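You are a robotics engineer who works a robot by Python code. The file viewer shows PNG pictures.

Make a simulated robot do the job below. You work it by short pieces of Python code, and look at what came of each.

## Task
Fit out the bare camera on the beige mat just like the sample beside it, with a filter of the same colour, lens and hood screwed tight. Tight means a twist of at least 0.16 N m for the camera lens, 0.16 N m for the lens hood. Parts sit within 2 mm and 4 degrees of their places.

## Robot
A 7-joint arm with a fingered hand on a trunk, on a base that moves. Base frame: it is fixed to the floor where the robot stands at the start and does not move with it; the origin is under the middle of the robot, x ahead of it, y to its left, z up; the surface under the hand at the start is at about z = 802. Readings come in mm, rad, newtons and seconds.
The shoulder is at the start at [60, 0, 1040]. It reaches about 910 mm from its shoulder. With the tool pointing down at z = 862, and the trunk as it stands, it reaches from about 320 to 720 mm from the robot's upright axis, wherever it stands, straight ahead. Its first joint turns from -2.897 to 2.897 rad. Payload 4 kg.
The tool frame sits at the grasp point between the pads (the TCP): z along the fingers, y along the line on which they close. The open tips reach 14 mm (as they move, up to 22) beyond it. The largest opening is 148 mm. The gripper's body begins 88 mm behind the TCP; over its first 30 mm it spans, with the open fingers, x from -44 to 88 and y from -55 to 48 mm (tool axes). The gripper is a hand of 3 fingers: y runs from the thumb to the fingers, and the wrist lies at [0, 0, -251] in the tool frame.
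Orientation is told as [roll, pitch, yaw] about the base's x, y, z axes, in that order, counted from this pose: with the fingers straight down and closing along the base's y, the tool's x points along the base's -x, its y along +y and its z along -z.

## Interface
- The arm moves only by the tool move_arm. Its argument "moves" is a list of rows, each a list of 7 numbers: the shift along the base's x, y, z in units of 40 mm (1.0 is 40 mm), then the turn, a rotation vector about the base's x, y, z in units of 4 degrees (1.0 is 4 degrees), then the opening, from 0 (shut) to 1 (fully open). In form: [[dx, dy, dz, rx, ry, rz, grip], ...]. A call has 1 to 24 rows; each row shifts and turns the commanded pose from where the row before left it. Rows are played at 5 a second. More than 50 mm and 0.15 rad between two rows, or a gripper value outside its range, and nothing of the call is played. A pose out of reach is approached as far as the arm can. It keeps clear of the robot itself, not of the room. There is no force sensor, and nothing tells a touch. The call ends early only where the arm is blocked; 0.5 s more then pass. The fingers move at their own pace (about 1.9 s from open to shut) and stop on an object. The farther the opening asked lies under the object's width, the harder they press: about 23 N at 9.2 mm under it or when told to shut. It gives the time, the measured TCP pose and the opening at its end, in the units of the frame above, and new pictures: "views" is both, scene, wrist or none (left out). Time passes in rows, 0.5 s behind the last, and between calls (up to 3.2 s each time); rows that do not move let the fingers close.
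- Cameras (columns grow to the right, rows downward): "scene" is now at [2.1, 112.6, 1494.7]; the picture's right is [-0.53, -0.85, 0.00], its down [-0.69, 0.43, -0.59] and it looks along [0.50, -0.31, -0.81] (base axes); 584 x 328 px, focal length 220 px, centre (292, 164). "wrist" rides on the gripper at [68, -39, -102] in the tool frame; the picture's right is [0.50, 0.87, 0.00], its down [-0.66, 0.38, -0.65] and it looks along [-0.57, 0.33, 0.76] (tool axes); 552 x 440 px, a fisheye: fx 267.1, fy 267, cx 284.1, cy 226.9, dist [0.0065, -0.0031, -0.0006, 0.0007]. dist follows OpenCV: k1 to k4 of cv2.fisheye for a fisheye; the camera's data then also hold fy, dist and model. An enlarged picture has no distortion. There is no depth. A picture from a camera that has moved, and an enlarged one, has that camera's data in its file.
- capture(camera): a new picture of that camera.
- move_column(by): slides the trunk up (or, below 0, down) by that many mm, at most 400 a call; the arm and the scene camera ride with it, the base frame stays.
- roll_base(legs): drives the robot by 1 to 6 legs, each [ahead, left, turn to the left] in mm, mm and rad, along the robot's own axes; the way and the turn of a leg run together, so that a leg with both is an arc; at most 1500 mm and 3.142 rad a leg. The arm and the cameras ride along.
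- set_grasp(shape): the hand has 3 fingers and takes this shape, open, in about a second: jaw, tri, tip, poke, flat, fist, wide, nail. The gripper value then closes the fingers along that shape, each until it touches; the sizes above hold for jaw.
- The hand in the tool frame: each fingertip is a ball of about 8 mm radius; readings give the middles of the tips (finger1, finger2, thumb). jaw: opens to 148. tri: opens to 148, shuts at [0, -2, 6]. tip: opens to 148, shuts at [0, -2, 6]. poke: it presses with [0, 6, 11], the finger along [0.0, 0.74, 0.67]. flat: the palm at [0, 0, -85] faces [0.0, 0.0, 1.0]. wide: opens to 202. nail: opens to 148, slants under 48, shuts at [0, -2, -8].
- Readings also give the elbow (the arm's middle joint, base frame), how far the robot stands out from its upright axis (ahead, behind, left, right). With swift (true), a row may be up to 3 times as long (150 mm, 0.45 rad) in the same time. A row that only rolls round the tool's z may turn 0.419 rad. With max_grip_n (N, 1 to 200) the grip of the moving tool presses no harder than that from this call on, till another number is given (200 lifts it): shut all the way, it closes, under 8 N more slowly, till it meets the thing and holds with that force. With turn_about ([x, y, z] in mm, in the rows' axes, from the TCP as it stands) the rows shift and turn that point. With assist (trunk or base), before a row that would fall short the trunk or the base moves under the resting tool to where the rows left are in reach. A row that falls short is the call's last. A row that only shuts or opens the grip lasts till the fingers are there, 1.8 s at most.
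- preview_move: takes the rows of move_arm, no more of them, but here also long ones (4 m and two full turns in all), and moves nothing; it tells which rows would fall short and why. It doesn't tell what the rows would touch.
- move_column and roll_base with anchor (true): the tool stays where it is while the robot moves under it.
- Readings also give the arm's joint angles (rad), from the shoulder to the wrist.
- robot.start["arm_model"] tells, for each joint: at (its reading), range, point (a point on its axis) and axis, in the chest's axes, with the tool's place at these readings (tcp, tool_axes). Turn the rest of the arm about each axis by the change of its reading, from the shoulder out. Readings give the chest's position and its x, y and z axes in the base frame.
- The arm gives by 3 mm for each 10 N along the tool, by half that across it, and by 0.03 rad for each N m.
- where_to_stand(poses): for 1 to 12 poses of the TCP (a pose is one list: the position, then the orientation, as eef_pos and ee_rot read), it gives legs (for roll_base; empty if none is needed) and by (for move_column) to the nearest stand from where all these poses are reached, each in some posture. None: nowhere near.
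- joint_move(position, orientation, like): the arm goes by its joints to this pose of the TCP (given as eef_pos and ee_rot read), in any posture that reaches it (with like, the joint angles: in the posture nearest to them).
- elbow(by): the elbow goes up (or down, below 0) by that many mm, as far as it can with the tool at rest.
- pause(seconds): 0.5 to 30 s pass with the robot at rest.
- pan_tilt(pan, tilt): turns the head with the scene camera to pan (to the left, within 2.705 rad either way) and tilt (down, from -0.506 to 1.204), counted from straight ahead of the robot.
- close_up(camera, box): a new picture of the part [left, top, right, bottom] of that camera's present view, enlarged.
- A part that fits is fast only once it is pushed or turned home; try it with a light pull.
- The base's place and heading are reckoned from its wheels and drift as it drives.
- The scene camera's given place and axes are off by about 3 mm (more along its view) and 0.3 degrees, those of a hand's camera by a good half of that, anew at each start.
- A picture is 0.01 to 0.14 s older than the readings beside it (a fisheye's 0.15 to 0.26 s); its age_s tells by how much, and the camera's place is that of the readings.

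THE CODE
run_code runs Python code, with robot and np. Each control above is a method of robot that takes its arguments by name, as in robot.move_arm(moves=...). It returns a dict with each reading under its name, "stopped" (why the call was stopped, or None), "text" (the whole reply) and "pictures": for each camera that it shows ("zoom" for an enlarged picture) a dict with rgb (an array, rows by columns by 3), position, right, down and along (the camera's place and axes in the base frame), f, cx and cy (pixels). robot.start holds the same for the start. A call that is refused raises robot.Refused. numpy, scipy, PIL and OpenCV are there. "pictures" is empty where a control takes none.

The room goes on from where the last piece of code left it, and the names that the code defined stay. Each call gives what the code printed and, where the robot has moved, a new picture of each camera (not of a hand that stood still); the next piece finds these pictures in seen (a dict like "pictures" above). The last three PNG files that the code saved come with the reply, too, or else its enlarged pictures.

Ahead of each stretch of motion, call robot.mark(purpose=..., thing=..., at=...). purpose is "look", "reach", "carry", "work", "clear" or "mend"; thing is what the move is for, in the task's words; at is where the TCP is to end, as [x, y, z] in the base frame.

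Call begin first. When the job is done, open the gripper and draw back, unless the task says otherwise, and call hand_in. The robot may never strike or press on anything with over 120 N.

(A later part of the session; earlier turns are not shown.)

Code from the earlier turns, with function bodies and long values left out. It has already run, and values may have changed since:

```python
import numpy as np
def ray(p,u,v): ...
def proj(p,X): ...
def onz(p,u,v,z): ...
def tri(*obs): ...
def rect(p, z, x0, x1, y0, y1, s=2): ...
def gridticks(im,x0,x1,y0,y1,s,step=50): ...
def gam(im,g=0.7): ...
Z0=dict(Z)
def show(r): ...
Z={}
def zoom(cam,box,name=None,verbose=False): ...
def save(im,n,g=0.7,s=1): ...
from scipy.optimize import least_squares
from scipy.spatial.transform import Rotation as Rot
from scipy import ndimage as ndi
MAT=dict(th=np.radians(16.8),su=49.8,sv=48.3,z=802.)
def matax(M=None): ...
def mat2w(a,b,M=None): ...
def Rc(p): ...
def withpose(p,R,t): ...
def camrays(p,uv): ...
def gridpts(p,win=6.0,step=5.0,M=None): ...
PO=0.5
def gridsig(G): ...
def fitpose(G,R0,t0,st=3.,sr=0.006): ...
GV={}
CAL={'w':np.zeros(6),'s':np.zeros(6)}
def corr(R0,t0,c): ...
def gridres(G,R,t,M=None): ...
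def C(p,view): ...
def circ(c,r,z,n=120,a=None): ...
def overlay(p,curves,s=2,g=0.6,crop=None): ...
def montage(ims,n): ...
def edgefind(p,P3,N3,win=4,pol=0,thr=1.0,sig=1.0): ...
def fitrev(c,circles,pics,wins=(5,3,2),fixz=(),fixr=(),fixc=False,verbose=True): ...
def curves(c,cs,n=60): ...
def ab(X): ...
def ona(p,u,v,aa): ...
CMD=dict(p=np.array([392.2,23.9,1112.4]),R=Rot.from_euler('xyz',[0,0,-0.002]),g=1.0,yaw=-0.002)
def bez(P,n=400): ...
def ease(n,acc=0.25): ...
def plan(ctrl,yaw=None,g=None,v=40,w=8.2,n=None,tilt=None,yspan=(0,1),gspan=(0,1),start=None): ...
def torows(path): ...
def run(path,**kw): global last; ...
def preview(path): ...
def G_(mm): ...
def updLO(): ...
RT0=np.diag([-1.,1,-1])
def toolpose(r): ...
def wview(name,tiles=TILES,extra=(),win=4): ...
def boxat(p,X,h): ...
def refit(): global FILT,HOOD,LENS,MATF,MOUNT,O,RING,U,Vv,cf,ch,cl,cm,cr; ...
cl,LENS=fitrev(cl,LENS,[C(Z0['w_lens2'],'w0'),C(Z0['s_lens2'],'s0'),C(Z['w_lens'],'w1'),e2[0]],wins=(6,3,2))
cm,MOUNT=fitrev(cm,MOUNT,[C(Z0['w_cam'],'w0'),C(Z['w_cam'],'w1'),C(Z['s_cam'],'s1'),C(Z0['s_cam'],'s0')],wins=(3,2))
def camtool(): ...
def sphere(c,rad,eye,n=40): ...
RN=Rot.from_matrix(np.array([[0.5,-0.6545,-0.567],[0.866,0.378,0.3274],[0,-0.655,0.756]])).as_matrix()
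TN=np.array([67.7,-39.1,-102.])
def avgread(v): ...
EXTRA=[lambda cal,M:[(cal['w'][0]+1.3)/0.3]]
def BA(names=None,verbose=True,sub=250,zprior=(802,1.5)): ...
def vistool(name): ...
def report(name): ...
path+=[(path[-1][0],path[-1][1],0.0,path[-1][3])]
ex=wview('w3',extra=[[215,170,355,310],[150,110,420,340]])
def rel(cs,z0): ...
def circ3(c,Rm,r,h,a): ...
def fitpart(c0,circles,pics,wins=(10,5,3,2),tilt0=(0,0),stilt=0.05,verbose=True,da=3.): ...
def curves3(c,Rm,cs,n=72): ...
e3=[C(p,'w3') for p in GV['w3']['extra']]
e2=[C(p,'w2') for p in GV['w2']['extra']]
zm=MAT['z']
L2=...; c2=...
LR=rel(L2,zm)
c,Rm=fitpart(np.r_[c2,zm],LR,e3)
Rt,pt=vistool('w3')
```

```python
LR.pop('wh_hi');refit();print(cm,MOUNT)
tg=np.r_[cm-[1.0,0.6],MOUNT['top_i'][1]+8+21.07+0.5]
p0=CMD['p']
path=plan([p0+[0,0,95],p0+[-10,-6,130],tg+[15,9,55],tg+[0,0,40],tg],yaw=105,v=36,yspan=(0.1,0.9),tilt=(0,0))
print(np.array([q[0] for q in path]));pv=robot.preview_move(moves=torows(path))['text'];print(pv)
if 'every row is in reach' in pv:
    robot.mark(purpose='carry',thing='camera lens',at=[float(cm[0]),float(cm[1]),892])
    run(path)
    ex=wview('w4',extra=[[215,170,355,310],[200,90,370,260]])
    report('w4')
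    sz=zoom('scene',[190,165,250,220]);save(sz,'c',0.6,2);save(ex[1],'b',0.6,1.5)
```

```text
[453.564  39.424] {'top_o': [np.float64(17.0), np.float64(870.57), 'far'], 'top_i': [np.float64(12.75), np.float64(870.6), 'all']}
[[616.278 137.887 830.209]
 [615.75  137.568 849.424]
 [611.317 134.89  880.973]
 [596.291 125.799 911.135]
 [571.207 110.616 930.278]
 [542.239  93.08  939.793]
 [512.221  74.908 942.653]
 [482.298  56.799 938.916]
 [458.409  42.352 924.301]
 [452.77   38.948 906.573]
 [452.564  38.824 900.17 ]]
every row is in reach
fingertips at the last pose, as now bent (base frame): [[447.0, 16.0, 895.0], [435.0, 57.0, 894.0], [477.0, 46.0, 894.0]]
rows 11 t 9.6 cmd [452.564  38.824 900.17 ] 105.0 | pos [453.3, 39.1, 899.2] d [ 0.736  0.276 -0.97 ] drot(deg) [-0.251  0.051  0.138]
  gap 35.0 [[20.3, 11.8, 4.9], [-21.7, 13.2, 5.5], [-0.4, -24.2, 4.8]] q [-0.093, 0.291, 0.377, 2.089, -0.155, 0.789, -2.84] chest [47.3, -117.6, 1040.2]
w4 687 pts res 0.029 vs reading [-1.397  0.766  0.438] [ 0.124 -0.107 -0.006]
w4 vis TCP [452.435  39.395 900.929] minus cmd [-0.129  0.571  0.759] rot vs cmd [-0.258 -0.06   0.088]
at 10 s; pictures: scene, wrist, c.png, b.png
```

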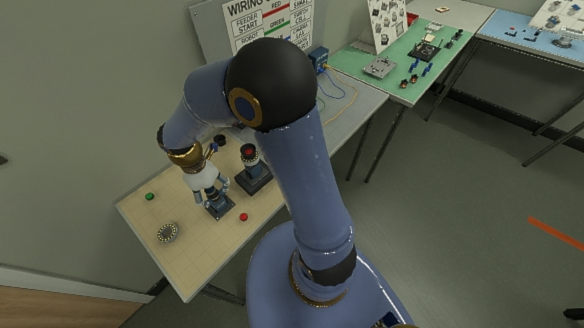

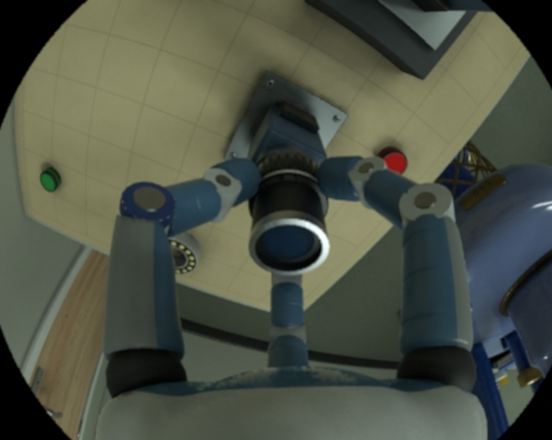

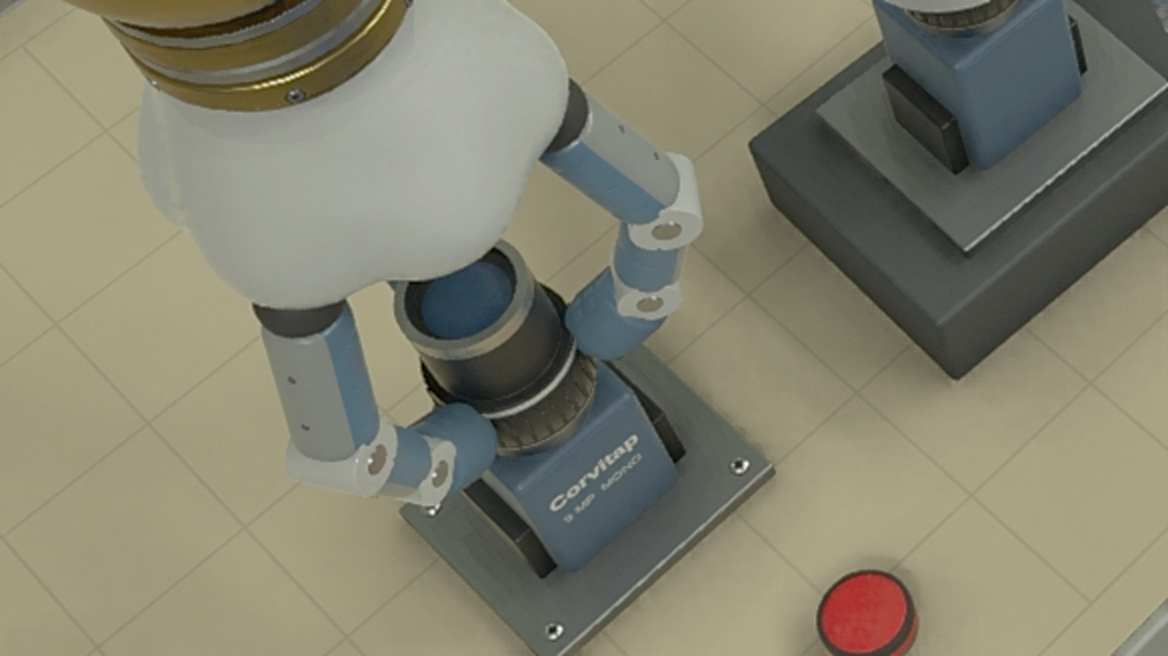

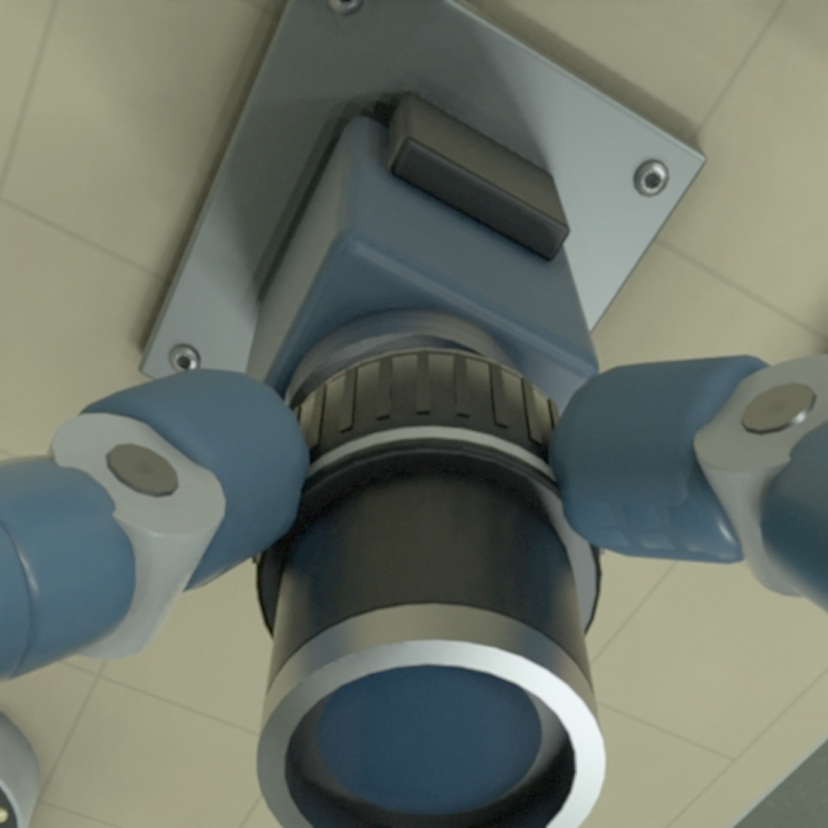

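```python
BA(verbose=True);updLO()
def held(name,cs,guess_tool,axis_tool=(0,0,-1),**kw):
    Rt,pt=vistool(name);ax=Rt@np.array(axis_tool,float)
    e=[C(p,name) for p in GV[name]['extra']]
    c,Rm=fitpart(pt+Rt@np.array(guess_tool,float),cs,e,tilt0=(-ax[1],ax[0]),**kw)
    print('  in tool',Rt.T@(c-pt),'axis',Rt.T@Rm[:,2],'| off mount axis',c[:2]-cm,'above mount top',round(c[2]-MOUNT['top_i'][1],2))
    return c,Rm,e
c,Rm,e=held('w4',LR,[0.43,0.68,21.07],wins=(20,10,5,3,2));report('w4')
montage([overlay(e[0],curves3(c,Rm,LR),s=1.5),overlay(e[1],curves3(c,Rm,LR)+curves(cm,MOUNT),s=1.5)],'a')
```

```text
w1 1187 noise [ 0.029 -0.525 -0.589] [0.075 0.094 0.113] res 0.097
s1 980 noise [-0.084 -0.17   0.015] [ 0.011 -0.005  0.002] res 0.019
w0 1533 noise [-0.189 -0.319 -0.501] [0.049 0.017 0.04 ] res 0.058
s0 1151 noise [0.129 0.286 0.058] [ 0.025  0.005 -0.017] res 0.023
w2 619 noise [ 0.177 -0.084  0.915] [ 0.014  0.102 -0.076] res 0.027
w3 321 noise [ 0.493  0.421 -0.687] [ 0.023 -0.111 -0.063] res 0.016
w4 687 noise [-0.549  0.386  0.908] [ 0.049 -0.086 -0.019] res 0.028
{'x': 342.4599, 'y': -218.6863, 'z': 801.6058, 'th': 0.2919, 'su': 49.5443, 'sv': 47.8059} [0.771 0.883 1.133 0.002 0.102 0.098]
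w [-1.431  1.213  0.76 ] [0.11  0.147 0.154] sd [0.271 0.848 0.979]
s [-1.719 -0.349 -2.827] [-0.23  -0.192  0.35 ] base [-0.841 -0.469  0.001]
ref [455.648  37.128 880.369] tilt deg [-1.699 -2.739] med px 0.51 {'top_o': [(10, 0.27), (1, -0.03)], 'top_i': [(18, 0.23), (8, 0.26)], 'band': [(35, -0.15), (35, -0.27)], 'glass': [(25, 0.03), (9, -0.63)], 'wh_lo': [(21, 0.28), (21, 0.05)]}
  in tool [ 2.612 -1.932 20.352] axis [-0.036  0.039 -0.999] | off mount axis [ 1.758 -2.536] above mount top 9.88
w4 vis TCP [453.09   39.241 900.71 ] minus cmd [0.526 0.417 0.54 ] rot vs cmd [-0.268 -0.037  0.097]
at 10 s; pictures: a.png
```

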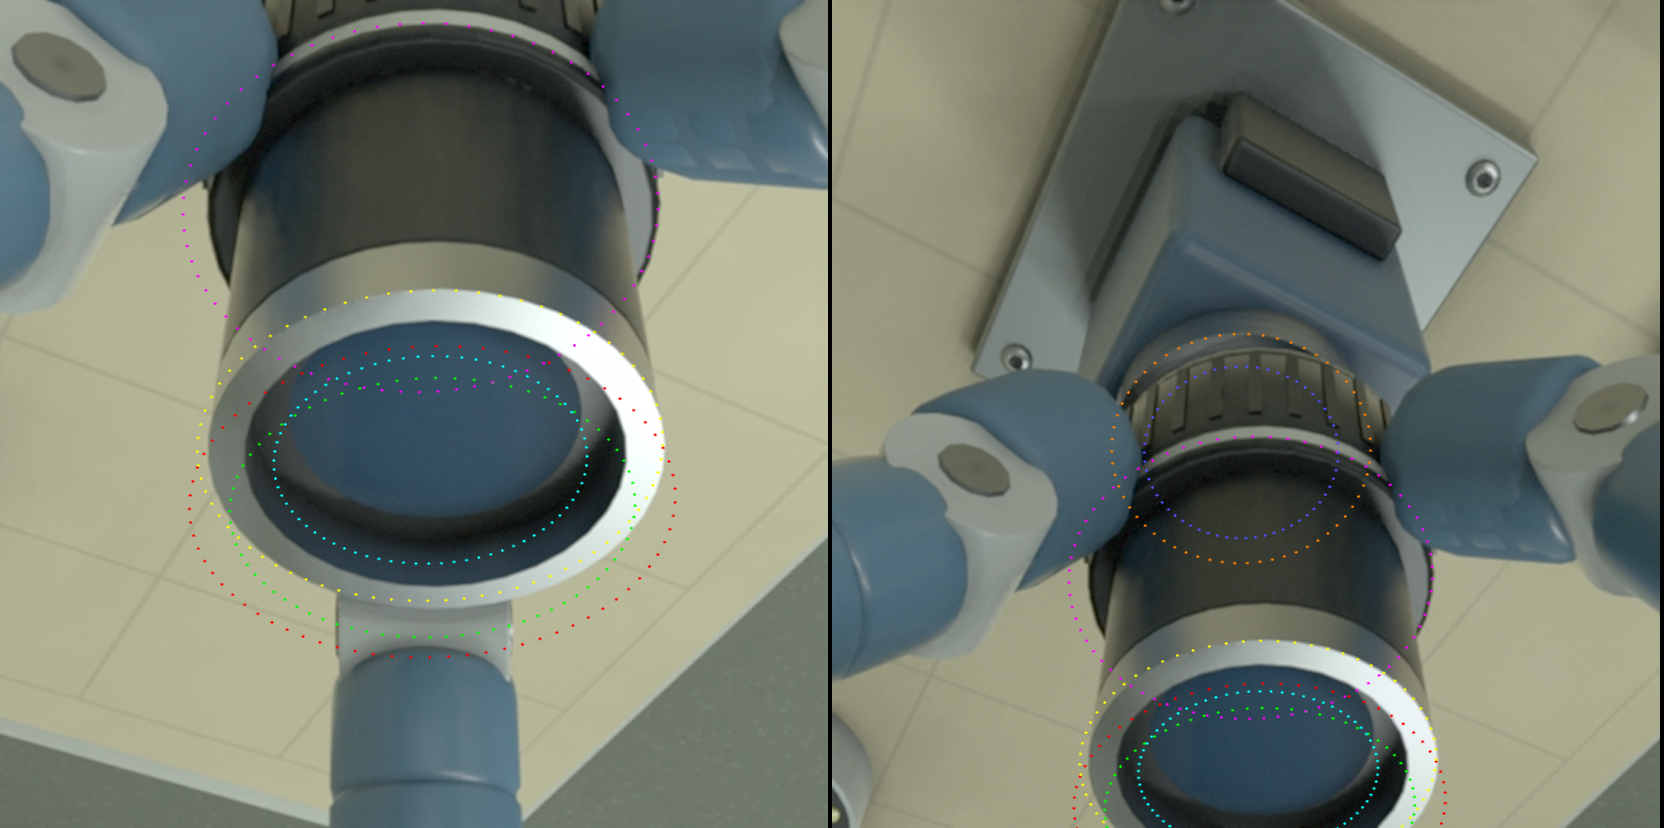

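```python
c,Rm,e=held('w4',LR,[0.43,0.68,26.5],wins=(12,8,5,3,2))
ex=wview('w4b',extra=[[215,170,355,310],[200,90,370,260]])
Rt,pt=vistool('w4')
c2,Rm2,e2=held('w4b',LR,Rt.T@(c-pt),wins=(12,8,5,3,2))
montage([overlay(e[0],curves3(c,Rm,LR),s=1.5),overlay(e2[1],curves3(c2,Rm2,LR)+curves(cm,MOUNT),s=1.5)],'a')
r=robot.capture(camera='scene');print(r['text'])
```

```text
ref [451.39   38.841 873.282] tilt deg [-0.978  0.148] med px 0.19 {'top_o': [(74, 0.2), (29, 0.05)], 'top_i': [(120, -0.0), (78, -0.18)], 'band': [(44, 0.03), (44, 0.01)], 'glass': [(49, -0.36), (47, -0.05)], 'wh_lo': [(29, -0.09), (29, 0.02)]}
  in tool [-0.184  1.729 27.428] axis [-0.011 -0.006 -1.   ] | off mount axis [-2.5   -0.824] above mount top 2.79
w4b 682 pts res 0.025 vs reading [-0.688  0.642  0.212] [ 0.113 -0.082  0.003]
ref [451.398  38.844 873.289] tilt deg [-0.974  0.144] med px 0.19 {'top_o': [(74, 0.2), (29, 0.08)], 'top_i': [(120, -0.0), (78, -0.17)], 'band': [(44, 0.07), (44, -0.0)], 'glass': [(50, -0.3), (47, -0.13)], 'wh_lo': [(30, -0.07), (29, 0.03)]}
  in tool [-0.186  1.722 27.427] axis [-0.011 -0.006 -1.   ] | off mount axis [-2.492 -0.82 ] above mount top 2.8
taken
at 10 s; pictures: a.png
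```

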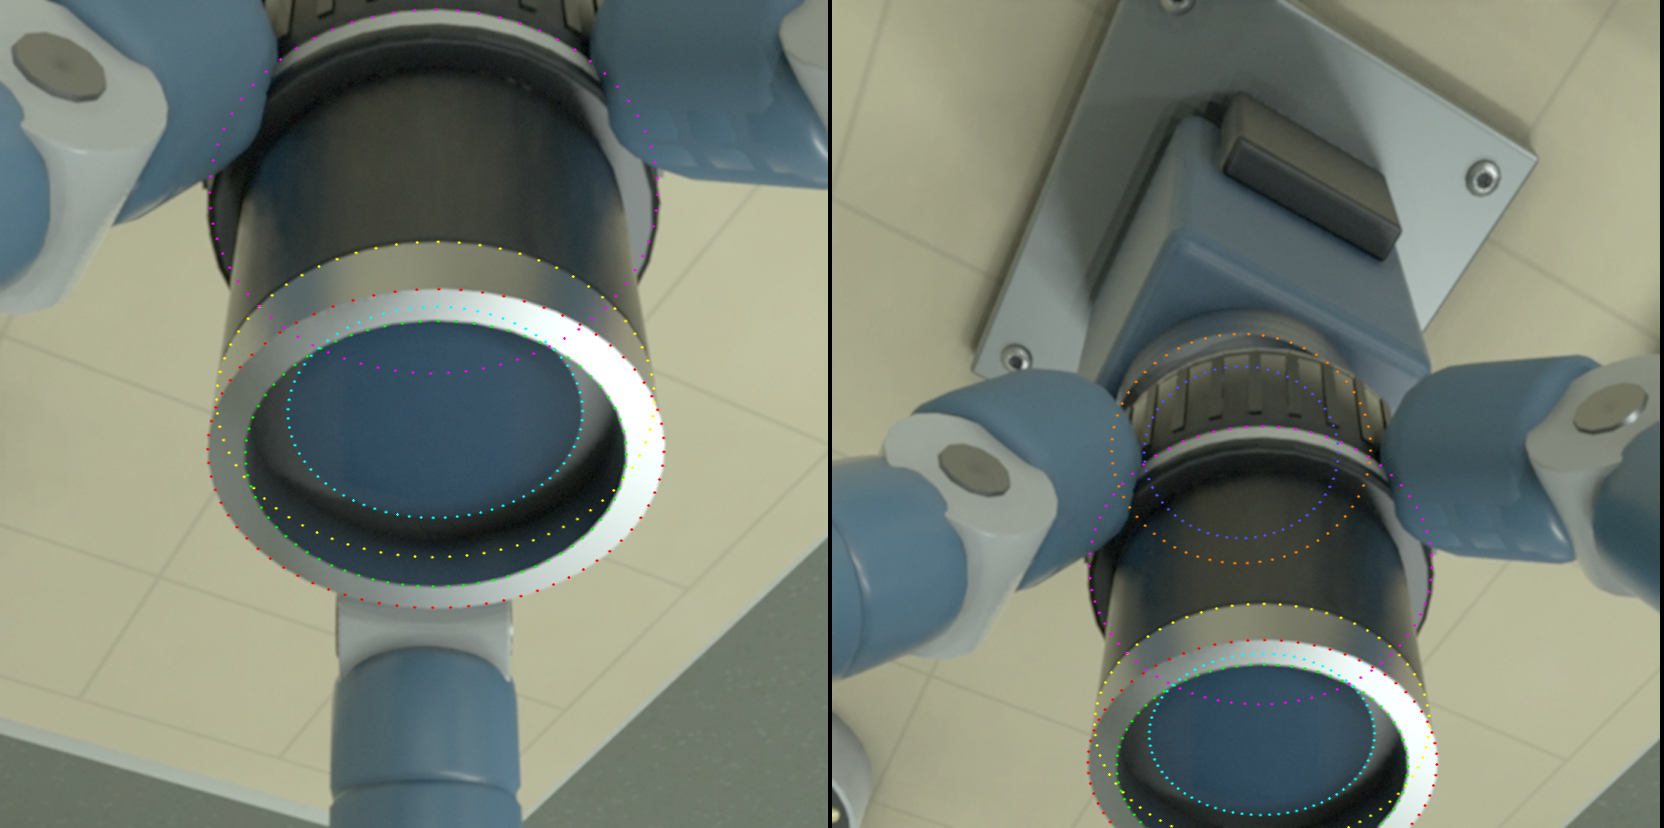

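```python
del GV['w4b']
robot.mark(purpose='carry',thing='camera lens',at=[455,40,896])
path=plan([CMD['p']+[2.5,0.6,-0.8]],tilt=(0.5,0),n=2)
run(path)
EX=[[215,160,355,300],[200,90,370,260]]
ex=wview('w5',extra=EX);report('w5')
c,Rm,e=held('w5',LR,[-0.186,1.722,27.427],wins=(12,8,5,3,2))
montage([overlay(e[0],curves3(c,Rm,LR),s=1.5),overlay(e[1],curves3(c,Rm,LR)+curves(cm,MOUNT),s=1.5)],'a')
```

```text
rows 2 t 10.2 cmd [455.064  39.424 899.37 ] 105.0 | pos [456.0, 39.9, 899.1] d [ 0.936  0.476 -0.27 ] drot(deg) [-0.117  0.34   0.14 ]
  gap 34.9 [[20.3, 11.8, 4.9], [-21.7, 13.2, 5.5], [-0.2, -22.4, 4.6]] q [-0.082, 0.302, 0.38, 2.08, -0.145, 0.787, -2.855] chest [47.2, -117.6, 1040.2]
w5 686 pts res 0.028 vs reading [-2.788  0.736  0.27 ] [ 0.133 -0.143 -0.101]
w5 vis TCP [455.123  39.852 898.879] minus cmd [ 0.059  0.428 -0.491] rot vs cmd [-0.094  0.123 -0.022]
ref [453.34   39.728 871.532] tilt deg [-0.32   0.336] med px 0.18 {'top_o': [(74, 0.23), (29, 0.03)], 'top_i': [(120, 0.02), (77, -0.11)], 'band': [(44, -0.0), (44, 0.06)], 'glass': [(50, -0.3), (48, -0.2)], 'wh_lo': [(29, -0.07), (29, 0.08)]}
  in tool [-0.138  1.748 27.349] axis [-0.011 -0.007 -1.   ] | off mount axis [-0.55   0.063] above mount top 1.04
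at 10 s; pictures: scene, wrist, a.png
```

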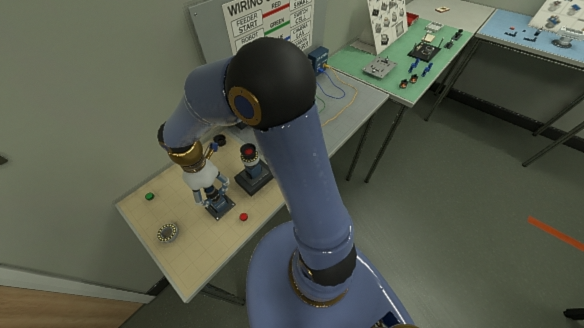

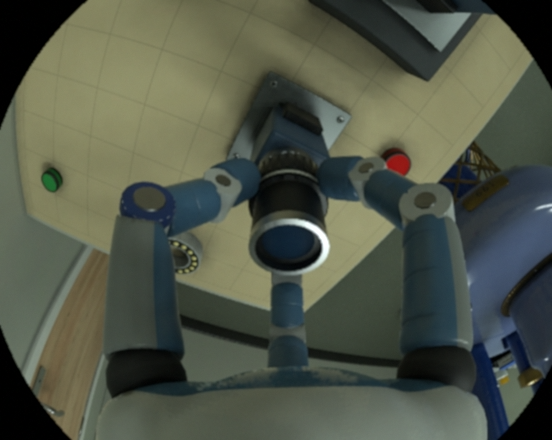

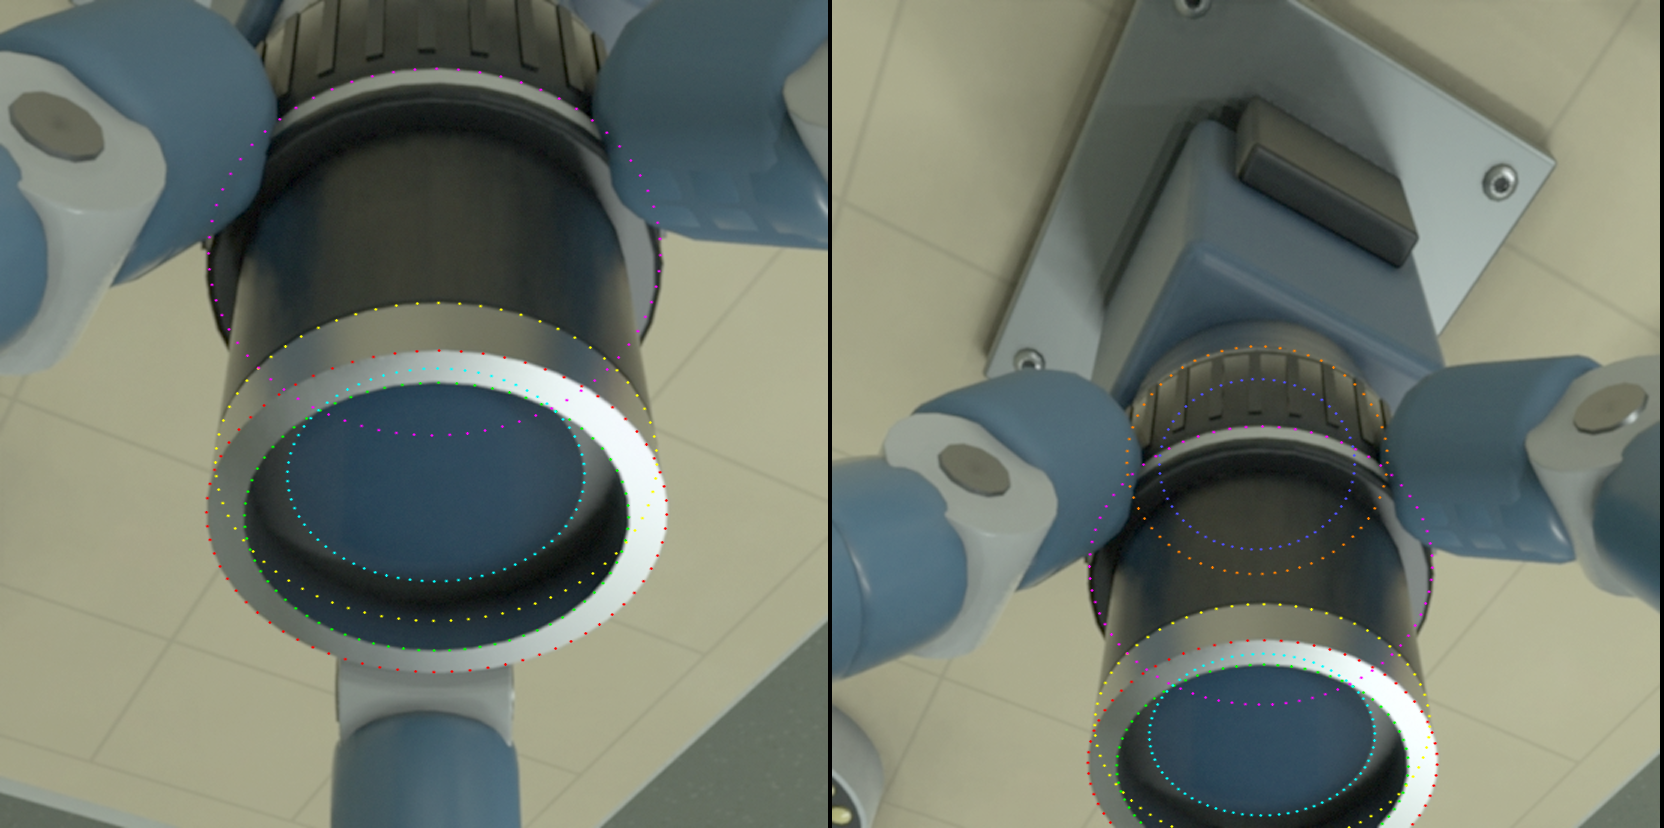

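```python
p0=CMD['p']
path=plan([p0+[0.6,-0.05,-0.5],p0+[0.6,-0.05,-1.5],p0+[0.6,-0.05,-4.2]],n=4)
run(path)
ex=wview('w6',extra=EX);report('w6')
c,Rm,e=held('w6',LR,[-0.14,1.74,27.0],wins=(12,8,5,3,2))
montage([overlay(e[0],curves3(c,Rm,LR),s=1.5),overlay(e[1],[],s=1.5)],'a')
```

```text
rows 4 t 11.2 cmd [455.664  39.374 895.17 ] 105.0 | pos [456.3, 39.9, 896.5] d [0.636 0.526 1.33 ] drot(deg) [0.009 0.314 0.14 ]
  gap 34.9 [[21.7, 13.1, 5.5], [-21.7, 13.2, 5.5], [-0.2, -22.4, 4.6]] q [-0.12, 0.3, 0.335, 2.08, -0.127, 0.782, -2.871] chest [47.6, -117.5, 1039.4]
w6 676 pts res 0.026 vs reading [-1.084  0.545 -1.209] [ 0.001 -0.044 -0.128]
w6 vis TCP [456.23   39.818 896.232] minus cmd [0.566 0.444 1.062] rot vs cmd [-0.067  0.125  0.071]
ref [453.933  39.683 869.147] tilt deg [-0.065  0.096] med px 0.18 {'top_o': [(74, 0.23), (27, 0.02)], 'top_i': [(120, -0.01), (76, -0.12)], 'band': [(44, 0.0), (44, 0.07)], 'glass': [(50, -0.34), (39, -0.14)], 'wh_lo': [(29, -0.09), (29, 0.09)]}
  in tool [-0.254  2.249 27.089] axis [-0.009 -0.002 -1.   ] | off mount axis [0.042 0.019] above mount top -1.34
at 11 s; pictures: scene, wrist, a.png
```

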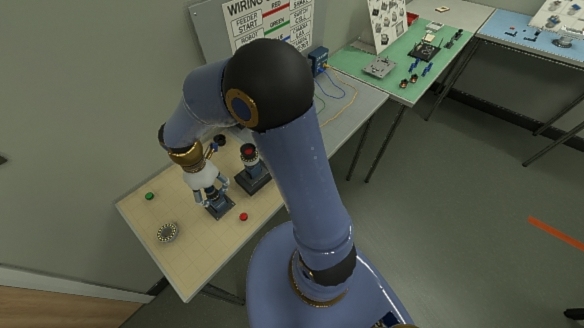

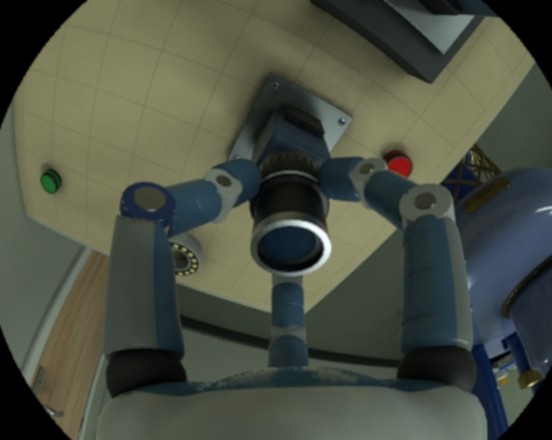

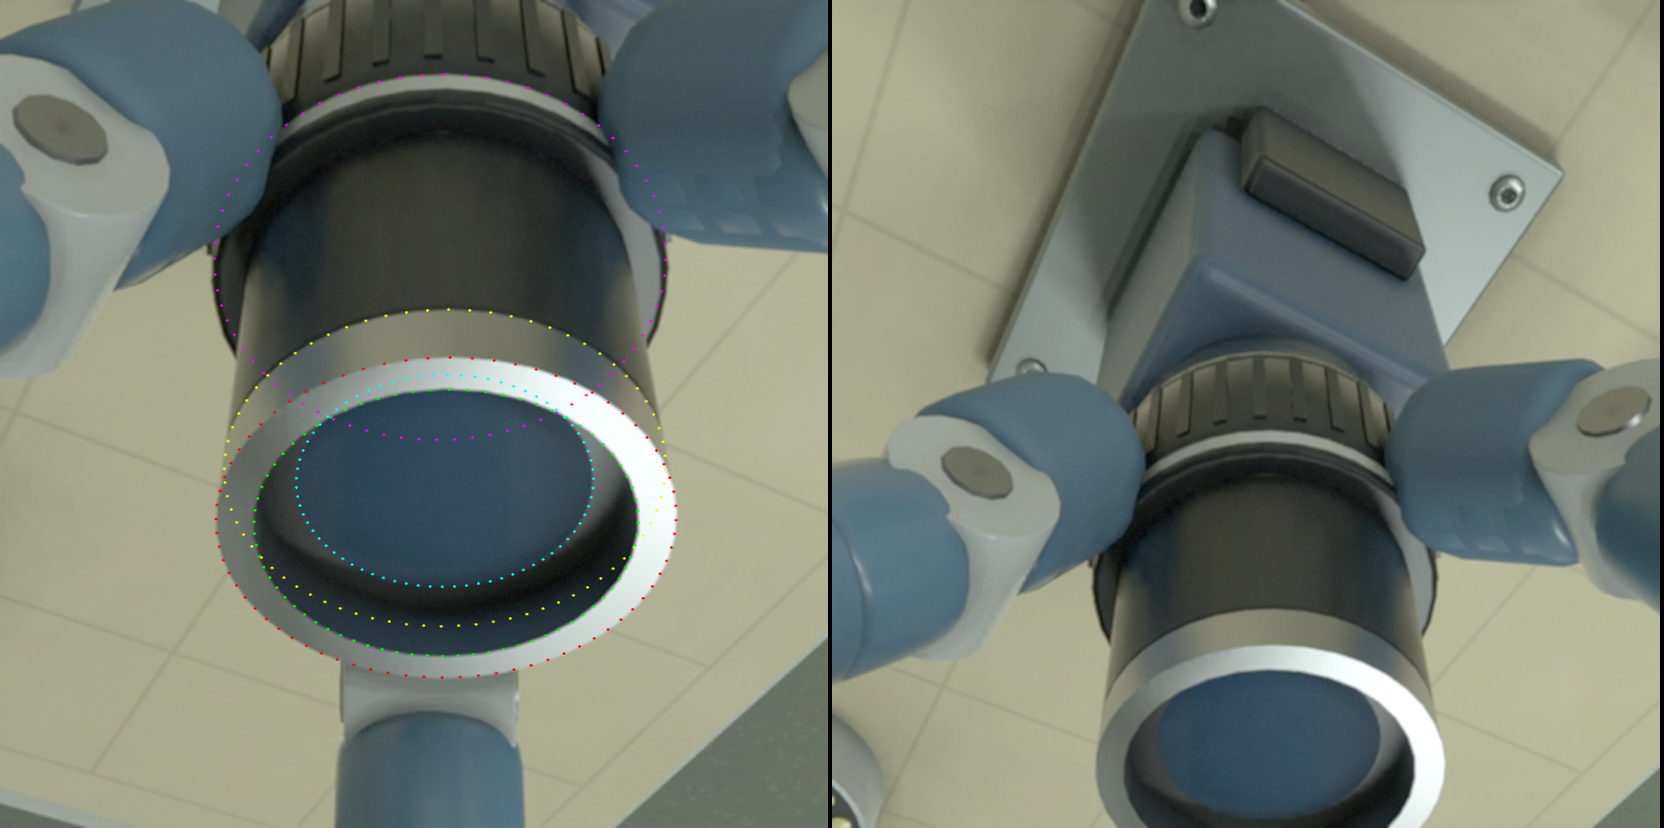

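```python
def screwpath(dyaw,dz,off,axis,w=8.3,tilt=(0.2,-0.1),g=None,acc=0.12,n=None):
    """turn by dyaw (deg) keeping the tool point 'off' (x,y in tool) on the commanded axis"""
    for k in ([n] if n else range(1,90)):
        s=ease(k,acc)
        if n or np.diff(np.r_[0,s]).max()*abs(dyaw)<=w: break
    y0=CMD['yaw'];t0=(CMD['R']*Rot.from_rotvec([0,0,-y0])).as_rotvec();t1=np.r_[np.radians(tilt),0];out=[]
    pos=lambda y:np.array(axis)-(Rot.from_rotvec([0,0,y]).as_matrix()@RT0@np.r_[off,0])[:2]
    e0=CMD['p'][:2]-pos(y0)
    for i in range(k):
        y=y0+np.radians(dyaw)*s[i];b=min(1,(i+1)/min(k,5))
        out.append((np.r_[pos(y)+e0*(1-b),CMD['p'][2]+dz*s[i]],Rot.from_rotvec(t0+(t1-t0)*b)*Rot.from_rotvec([0,0,y]),CMD['g'] if g is None else g,y))
    return out
def ribs(p,c,Rm,r,h,span=32,N=None):
    """brightness round the knurl, against world azimuth"""
    a0=np.arctan2(p['position'][1]-c[1],p['position'][0]-c[0]);a=a0+np.radians(np.arange(-span,span,0.2));g=p['rgb'].astype(np.float32).mean(2);pr=0
    for hh in h:
        uv=proj(p,circ3(c,Rm,r,hh,a));pr=pr+ndi.map_coordinates(g,[uv[:,1]-PO,uv[:,0]-PO],order=1)
    return np.degrees(a),np.degrees(a0),pr/len(h)
AX=cm-[0.4,0.45]
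path=screwpath(-170,-0.7,(-0.14,1.7),AX);print(len(path),path[0][0],path[-1][0])
robot.mark(purpose='work',thing='camera lens',at=[float(x) for x in np.round(path[-1][0],1)])
run(path)
ex=wview('w7',extra=EX);report('w7')
c,Rm,e=held('w7',LR,[-0.14,1.74,27.0],wins=(16,8,5,3,2))
montage([overlay(e[0],curves3(c,Rm,LR),s=1.5),overlay(e[1],[],s=1.5)],'a')
```

```text
24 [455.572  39.362 895.164] [451.89   38.623 894.47 ]
rows 24 t 16.3 cmd [451.89   38.623 894.47 ] -65.0 | pos [452.3, 39.1, 896.9] d [0.41  0.477 2.43 ] drot(deg) [ 0.077 -0.087  0.083]
  gap 34.8 [[21.7, 13.1, 5.5], [-22.0, 13.6, 5.3], [-0.2, -22.4, 4.6]] q [-0.609, 0.279, -0.211, 2.098, 0.087, 0.768, -0.096] chest [47.9, -117.3, 1039.1]
w7 686 pts res 0.03 vs reading [-2.204 -1.503  0.04 ] [0.03  0.049 1.112]
w7 vis TCP [452.019  39.032 895.676] minus cmd [0.129 0.409 1.206] rot vs cmd [0.06  0.067 1.251]
ref [453.946  39.706 868.786] tilt deg [-0.03  -0.032] med px 0.15 {'top_o': [(70, 0.13), (25, -0.1)], 'top_i': [(120, 0.12), (77, -0.08)], 'band': [(44, -0.09), (44, 0.01)], 'glass': [(54, -0.3), (48, -0.22)], 'wh_lo': [(30, -0.06), (30, 0.07)]}
  in tool [-0.352  1.961 26.894] axis [ 0.005  0.002 -1.   ] | off mount axis [0.056 0.042] above mount top -1.7
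at 16 s; pictures: scene, wrist, a.png
```

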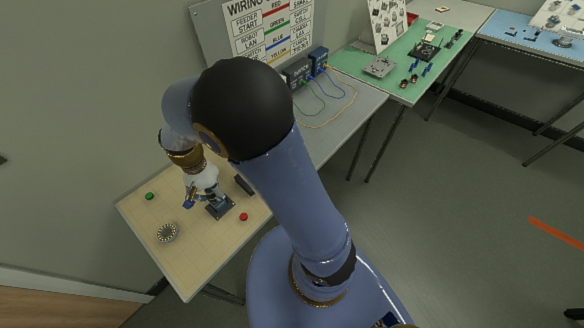

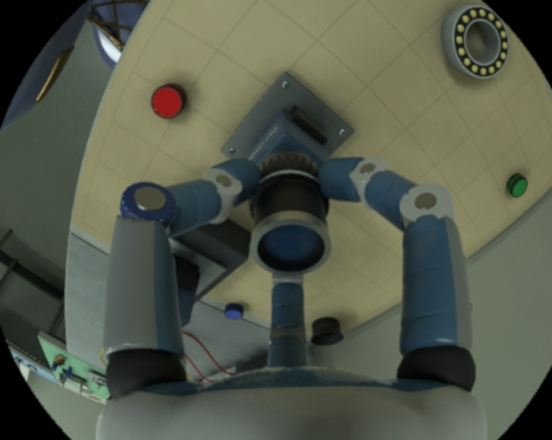

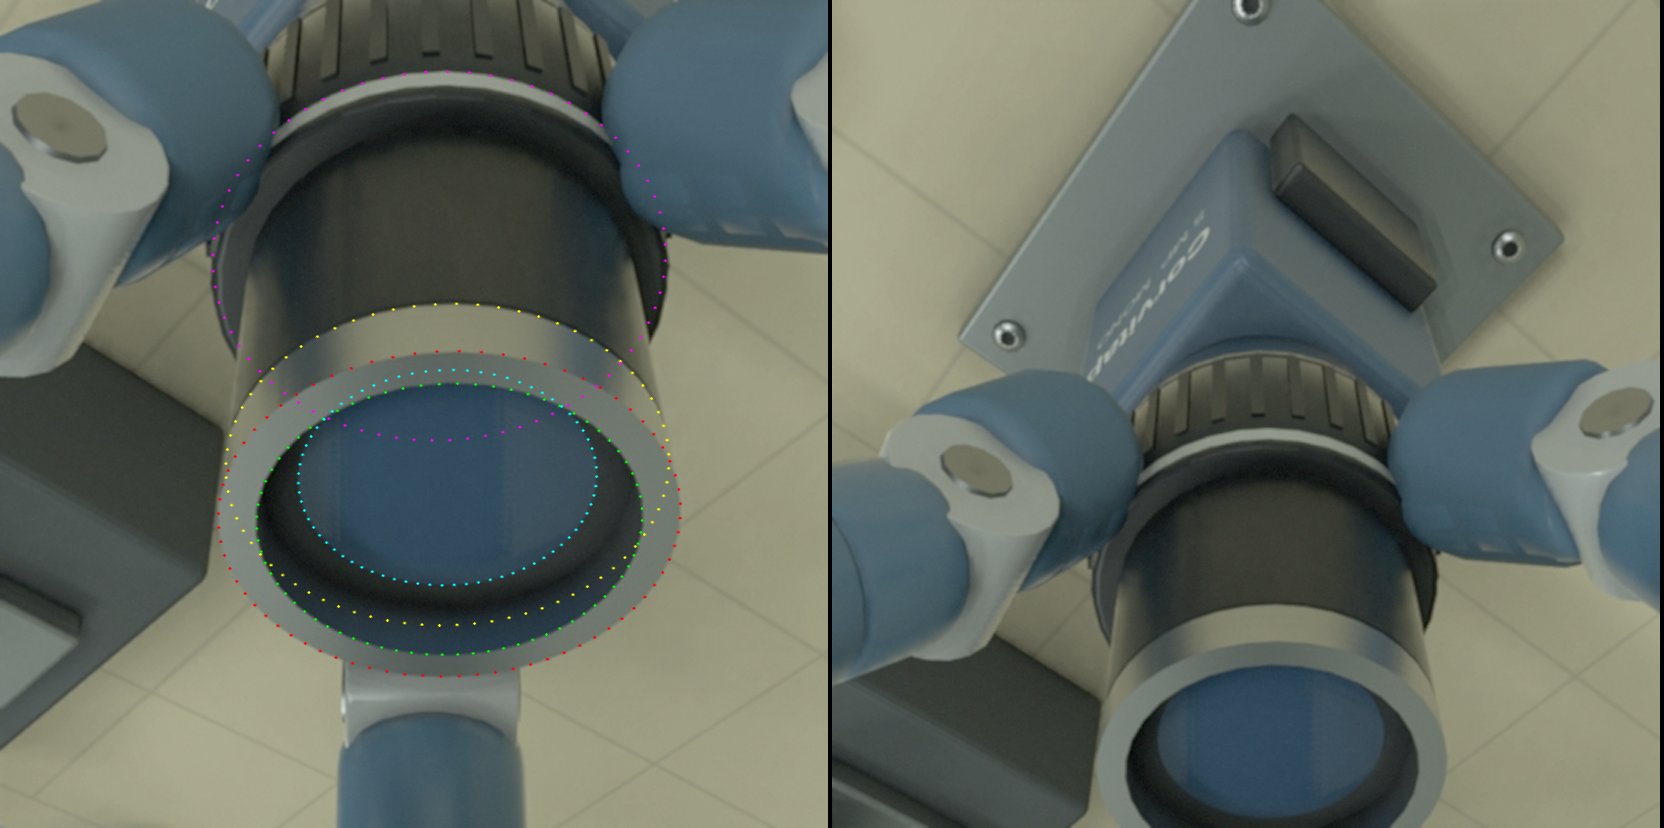

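```python
ex=wview('w7',extra=EX+[[250,140,330,200]]);report('w7')
c,Rm,e=held('w7',LR,[-0.35,1.96,26.9],wins=(8,5,3,2))
BA()
# knurl bottom above the lens base, from the views of the lens on the mat
K=dict(top_i=[13.79,MAT['z']+53.75,'all'],bot=[19.5,MAT['z']+4.3,(0,55)])
for pp in ([C(GV['w2']['extra'][0],'w2')],[C(Z0['w_lens2'],'w0'),C(Z0['s_lens2'],'s0'),C(Z['w_lens'],'w1')]):
    fitrev(cl,K,pp,wins=(3,2),fixr=['bot'],fixc=True)
print('mat',MAT['z'],MOUNT)
# sample against the bare camera
s1=C(Z['s_sample'],'s1');sc=C(Z['s_cam'],'s1');w0=C(Z0['w_sample'],'w0');wa=C(Z['w_all'],'w1')
sP=[C(Z0['w_sample2'],'w0'),s1]
cs,SAMP=fitrev([487.8,-112],dict(top_o=[24.84,976.7,'far'],hole=[11.04,965.7,'all'],ringtop=[27.56,946,(0,70)],ringbot=[28.9,928.5,(0,60)]),sP,wins=(8,5,3,2))
print('sample plate corner',tri((s1,568/2,520/2),(wa,237/2,377/2),(w0,492,232)),tri((s1,753/2,371/2),(w0,329,188)))
print('bare plate corner',tri((sc,511/2,507/2),(C(Z['w_cam'],'w1'),688/1.5,287/1.5),(C(Z0['w_cam'],'w0'),446,214)),tri((sc,732/2,310/2),(C(Z['w_cam'],'w1'),215/1.5,165/1.5),(C(Z0['w_cam'],'w0'),171,149)))
print('pedestal corner',tri((s1,546/2,586/2),(wa,316/2,346/2)))
save(e[2],'a',0.6,1.5)
```

```text
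w7 683 pts res 0.029 vs reading [-2.204 -1.5    0.04 ] [0.03  0.049 1.111]
w7 vis TCP [452.018  39.033 895.677] minus cmd [0.128 0.41  1.207] rot vs cmd [0.06  0.067 1.25 ]
ref [453.99   39.675 868.762] tilt deg [-0.052 -0.058] med px 0.17 {'top_o': [(70, 0.15), (25, -0.1)], 'top_i': [(120, 0.12), (77, -0.08)], 'band': [(44, -0.07), (44, 0.02)], 'glass': [(54, -0.3), (48, -0.26)], 'wh_lo': [(30, 0.07), (30, 0.2), (29, -0.22)]}
  in tool [-0.4    1.986 26.918] axis [ 0.005  0.002 -1.   ] | off mount axis [0.099 0.011] above mount top -1.73
w1 1187 noise [ 0.357 -0.059 -0.605] [ 0.118  0.087 -0.007] res 0.098
s1 980 noise [0.056 0.085 0.016] [ 0.013 -0.005 -0.03 ] res 0.018
w0 1533 noise [-0.088 -0.069 -0.531] [ 0.092  0.009 -0.012] res 0.057
s0 1151 noise [0.042 0.069 0.053] [0.022 0.006 0.016] res 0.022
w2 619 noise [ 0.613 -0.308  1.073] [ 0.041  0.142 -0.196] res 0.028
w3 321 noise [ 0.931  0.195 -0.456] [ 0.051 -0.072 -0.183] res 0.016
w4 687 noise [0.292 0.326 1.066] [ 0.047 -0.036 -0.137] res 0.026
w5 686 noise [-1.25   0.163  0.274] [ 0.077 -0.126 -0.248] res 0.028
w6 676 noise [ 0.07   0.204 -0.459] [-0.04  -0.064 -0.216] res 0.025
w7 683 noise [-1.015 -0.613 -0.352] [0.017 0.053 1.016] res 0.029
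{'x': 343.1623, 'y': -218.0051, 'z': 801.7666, 'th': 0.2914, 'su': 49.4955, 'sv': 47.7611} [0.649 0.68  1.12  0.002 0.096 0.093]
w [-1.627  1.449  1.211] [0.144 0.18  0.061] sd [0.238 0.768 0.898]
s [-2.582 -0.603 -2.118] [-0.232 -0.188  0.343] base [-0.635  0.006  0.   ]
centre [618.259 139.181] {'top_i': [13.8, 855.51], 'bot': [19.5, 805.82]} med px 0.13 n 115
centre [618.259 139.181] {'top_i': [13.7, 855.43], 'bot': [19.5, 806.2]} med px 0.2 n 360
mat 801.7665731345478 {'top_o': [np.float64(16.98), np.float64(870.55), 'far'], 'top_i': [np.float64(12.74), np.float64(870.58), 'all']}
centre [ 488.694 -111.255] {'top_o': [24.86, 976.75], 'hole': [11.08, 965.75], 'ringtop': [27.58, 946.04], 'ringbot': [28.82, 928.5]} med px 0.13 n 376
sample plate corner (array([446.1, -81.4, 841.5]), [1.35, 0.22, 1.17]) (array([ 465.3, -157.6,  843.3]), [0.29, 0.29])
bare plate corner (array([410.8,  68. , 804.7]), [0.71, 0.53, 0.49]) (array([433.7,  -7.8, 804.6]), [0.27, 0.2, 0.37])
pedestal corner (array([418.9, -61.3, 859.8]), [2.98, 2.98])
at 16 s; pictures: a.png
```

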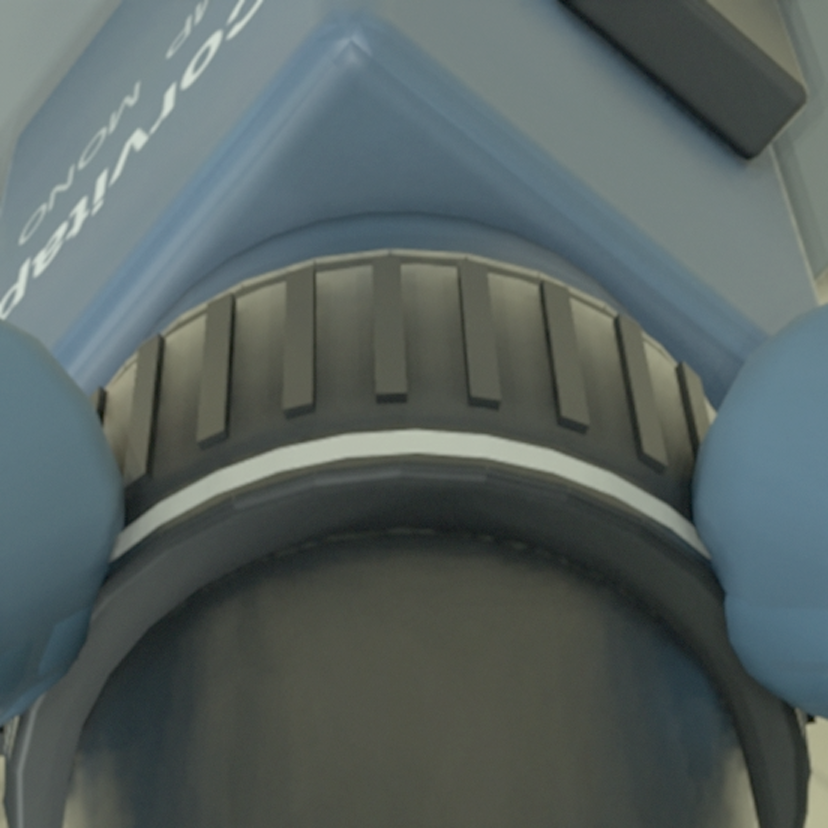

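```python
EXTRA=[lambda cal,M:[(cal['w'][0]+1.3)/0.3]]
def BA(names=None,verbose=True,sub=200,zprior=(802,1.5)):
    names=names or list(GV);rng=np.random.default_rng(0)
    for n in names: avgread(GV[n])
    Gs={n:GV[n]['G'][rng.permutation(len(GV[n]['G']))[:sub]] for n in names}
    keys=['x','y','z','th','su','sv'];N=len(names)
    def unpack(x):
        M=dict(zip(keys,x[:6]));cal={'w':x[6:12],'s':x[12:18]};b=x[18:21];P={}
        for i,n in enumerate(names):
            v=GV[n];R,t=corr(v['R0'],v['t0'],cal[v['cam']])
            if v['cam']=='w':   # play in the last joint
                Rb=Rot.from_rotvec([0,0,x[21+6*N+i]]).as_matrix();pt=np.array(v['read']['eef_pos']);R=Rb@R;t=pt+Rb@(t-pt)
            if v['stand']==0:
                Rz=Rot.from_rotvec([0,0,b[2]]).as_matrix();R=Rz@R;t=Rz@t+[b[0],b[1],0]
            e=x[21+6*i:27+6*i];P[n]=(Rot.from_rotvec(e[3:]).as_matrix()@R,t+e[:3])
        return M,cal,b,P
    def f(x):
        M,cal,b,P=unpack(x);r=[]
        for n in names:
            e=gridres(Gs[n],*P[n],M)/gridsig(Gs[n]);r.append(np.sign(e)*2*np.sqrt(np.log1p((e/2)**2)))
        r+= [[(M['z']-zprior[0])/zprior[1]],cal['w'][:3]/1.7,cal['w'][3:]/0.003,cal['s'][:3]/np.array([3,3,5]),cal['s'][3:]/0.0052,b/np.array([3,3,0.005])]
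        e=x[21:21+6*N].reshape(-1,6);r+=[(e[:,:3]/0.7).ravel(),(e[:,3:]/0.0015).ravel(),x[21+6*N:]/0.009]+[fn(cal,M) for fn in EXTRA]
        return np.concatenate(r)
    x0=np.r_[[MAT[k] for k in keys],CAL['w'],CAL['s'],np.zeros(3),np.zeros(7*N)]
    for i,n in enumerate(names):
        v=GV[n];R,t=corr(v['R0'],v['t0'],CAL[v['cam']]);x0[21+6*i:24+6*i]=v['t']-t;x0[24+6*i:27+6*i]=Rot.from_matrix(v['R']@R.T).as_rotvec()
    s=least_squares(f,x0,x_scale='jac',max_nfev=15);M,cal,b,P=unpack(s.x);sd=np.sqrt(np.diag(np.linalg.inv(s.jac.T@s.jac)))
    MAT.update(M);CAL.update(cal)
    for i,n in enumerate(names):
        GV[n]['R'],GV[n]['t']=P[n]
        if verbose: print(n,'noise',s.x[21+6*i:24+6*i],np.degrees(s.x[24+6*i:27+6*i]),'play',round(np.degrees(s.x[21+6*N+i]),2))
    for n in GV:
        if n not in names: v=GV[n];v['R'],v['t'],_,_=fitpose(v['G'],v['R'],v['t'])
    print({k:round(float(v),4) for k,v in M.items()},sd[:6]);print('w',cal['w'][:3],np.degrees(cal['w'][3:]),'sd',sd[6:9]);print('s',cal['s'][:3],np.degrees(cal['s'][3:]),'base',b)
    refit()
path=screwpath(-168,-0.5,(-0.2,1.8),AX);print(len(path),path[0][0],path[-1][0])
pv=robot.preview_move(moves=torows(path))['text'];print(pv)
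if 'every row is in reach' in pv:
    robot.mark(purpose='work',thing='camera lens',at=[float(x) for x in np.round(path[-1][0],1)])
    run(path)
    ex=wview('w8',extra=EX+[[250,140,330,200]]);BA();report('w8')
    c,Rm,e=held('w8',LR,[-0.35,1.96,26.9],wins=(16,8,5,3,2))
    montage([overlay(e[0],curves3(c,Rm,LR),s=1.5),overlay(e[2],[],s=1.5)],'a')
```

```text
23 [451.853  38.67  894.466] [455.048  40.138 893.97 ]
every row is in reach
fingertips at the last pose, as now bent (base frame): [[458.0, 16.0, 890.0], [432.0, 50.0, 890.0], [474.0, 54.0, 890.0]]
rows 23 t 21.2 cmd [455.048  40.138 893.97 ] -233.0 | pos [455.7, 39.9, 895.2] d [ 0.652 -0.238  1.23 ] drot(deg) [-0.039 -0.209 -0.033]
  gap 34.5 [[20.6, 15.1, 4.6], [-22.3, 14.1, 5.1], [-0.2, -22.4, 4.6]] q [-1.093, 0.379, -0.784, 2.089, 0.374, 0.806, 2.581] chest [47.4, -116.5, 1040.8]
w8 643 pts res 0.024 vs reading [-0.808  4.623 -0.125] [0.003 0.126 1.969]
w1 noise [ 0.349 -0.429 -0.522] [ 0.106  0.11  -0.01 ] play 0.05
s1 noise [ 0.007 -0.095 -0.001] [ 0.011 -0.005 -0.026] play -0.0
w0 noise [-0.106 -0.2   -0.517] [ 0.091  0.016 -0.001] play 0.03
s0 noise [0.061 0.18  0.06 ] [0.025 0.006 0.016] play -0.0
w2 noise [ 0.607 -0.49   1.052] [ 0.032  0.146 -0.014] play -0.13
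w3 noise [ 0.889  0.003 -0.483] [ 0.042 -0.069 -0.021] play -0.11
w4 noise [0.197 0.006 1.058] [ 0.037 -0.038 -0.005] play -0.08
w5 noise [-1.19  -0.025  0.254] [ 0.07  -0.124  0.011] play -0.21
w6 noise [ 0.064 -0.033 -0.475] [-0.049 -0.066 -0.005] play -0.16
w7 noise [-0.365  0.02  -0.369] [0.023 0.057 0.025] play 1.04
w8 noise [-0.505  1.059  0.014] [0.061 0.053 0.038] play 1.96
{'x': 343.2507, 'y': -218.6203, 'z': 801.711, 'th': 0.2923, 'su': 49.5047, 'sv': 47.7696} [0.656 0.606 1.11  0.002 0.085 0.082]
w [-1.679  1.39   1.165] [0.137 0.181 0.054] sd [0.227 0.749 0.876]
s [-1.982 -0.827 -2.044] [-0.232 -0.217  0.303] base [-0.826 -0.38   0.   ]
w8 vis TCP [456.686  40.546 895.404] minus cmd [1.638 0.408 1.434] rot vs cmd [ 0.092 -0.227  1.948]
ref [454.456  39.694 868.332] tilt deg [0.007 0.059] med px 0.22 {'top_o': [(72, 0.46), (27, 0.21)], 'top_i': [(120, -0.04), (76, -0.21)], 'band': [(44, 0.0), (44, 0.05)], 'glass': [(46, -0.4), (33, -0.5)], 'wh_lo': [(29, 0.1), (29, 0.22), (29, -0.24)]}
  in tool [-0.724  2.476 27.055] axis [ 0.    -0.008 -1.   ] | off mount axis [-0.012  0.11 ] above mount top -2.21
at 21 s; pictures: scene, wrist, a.png
```

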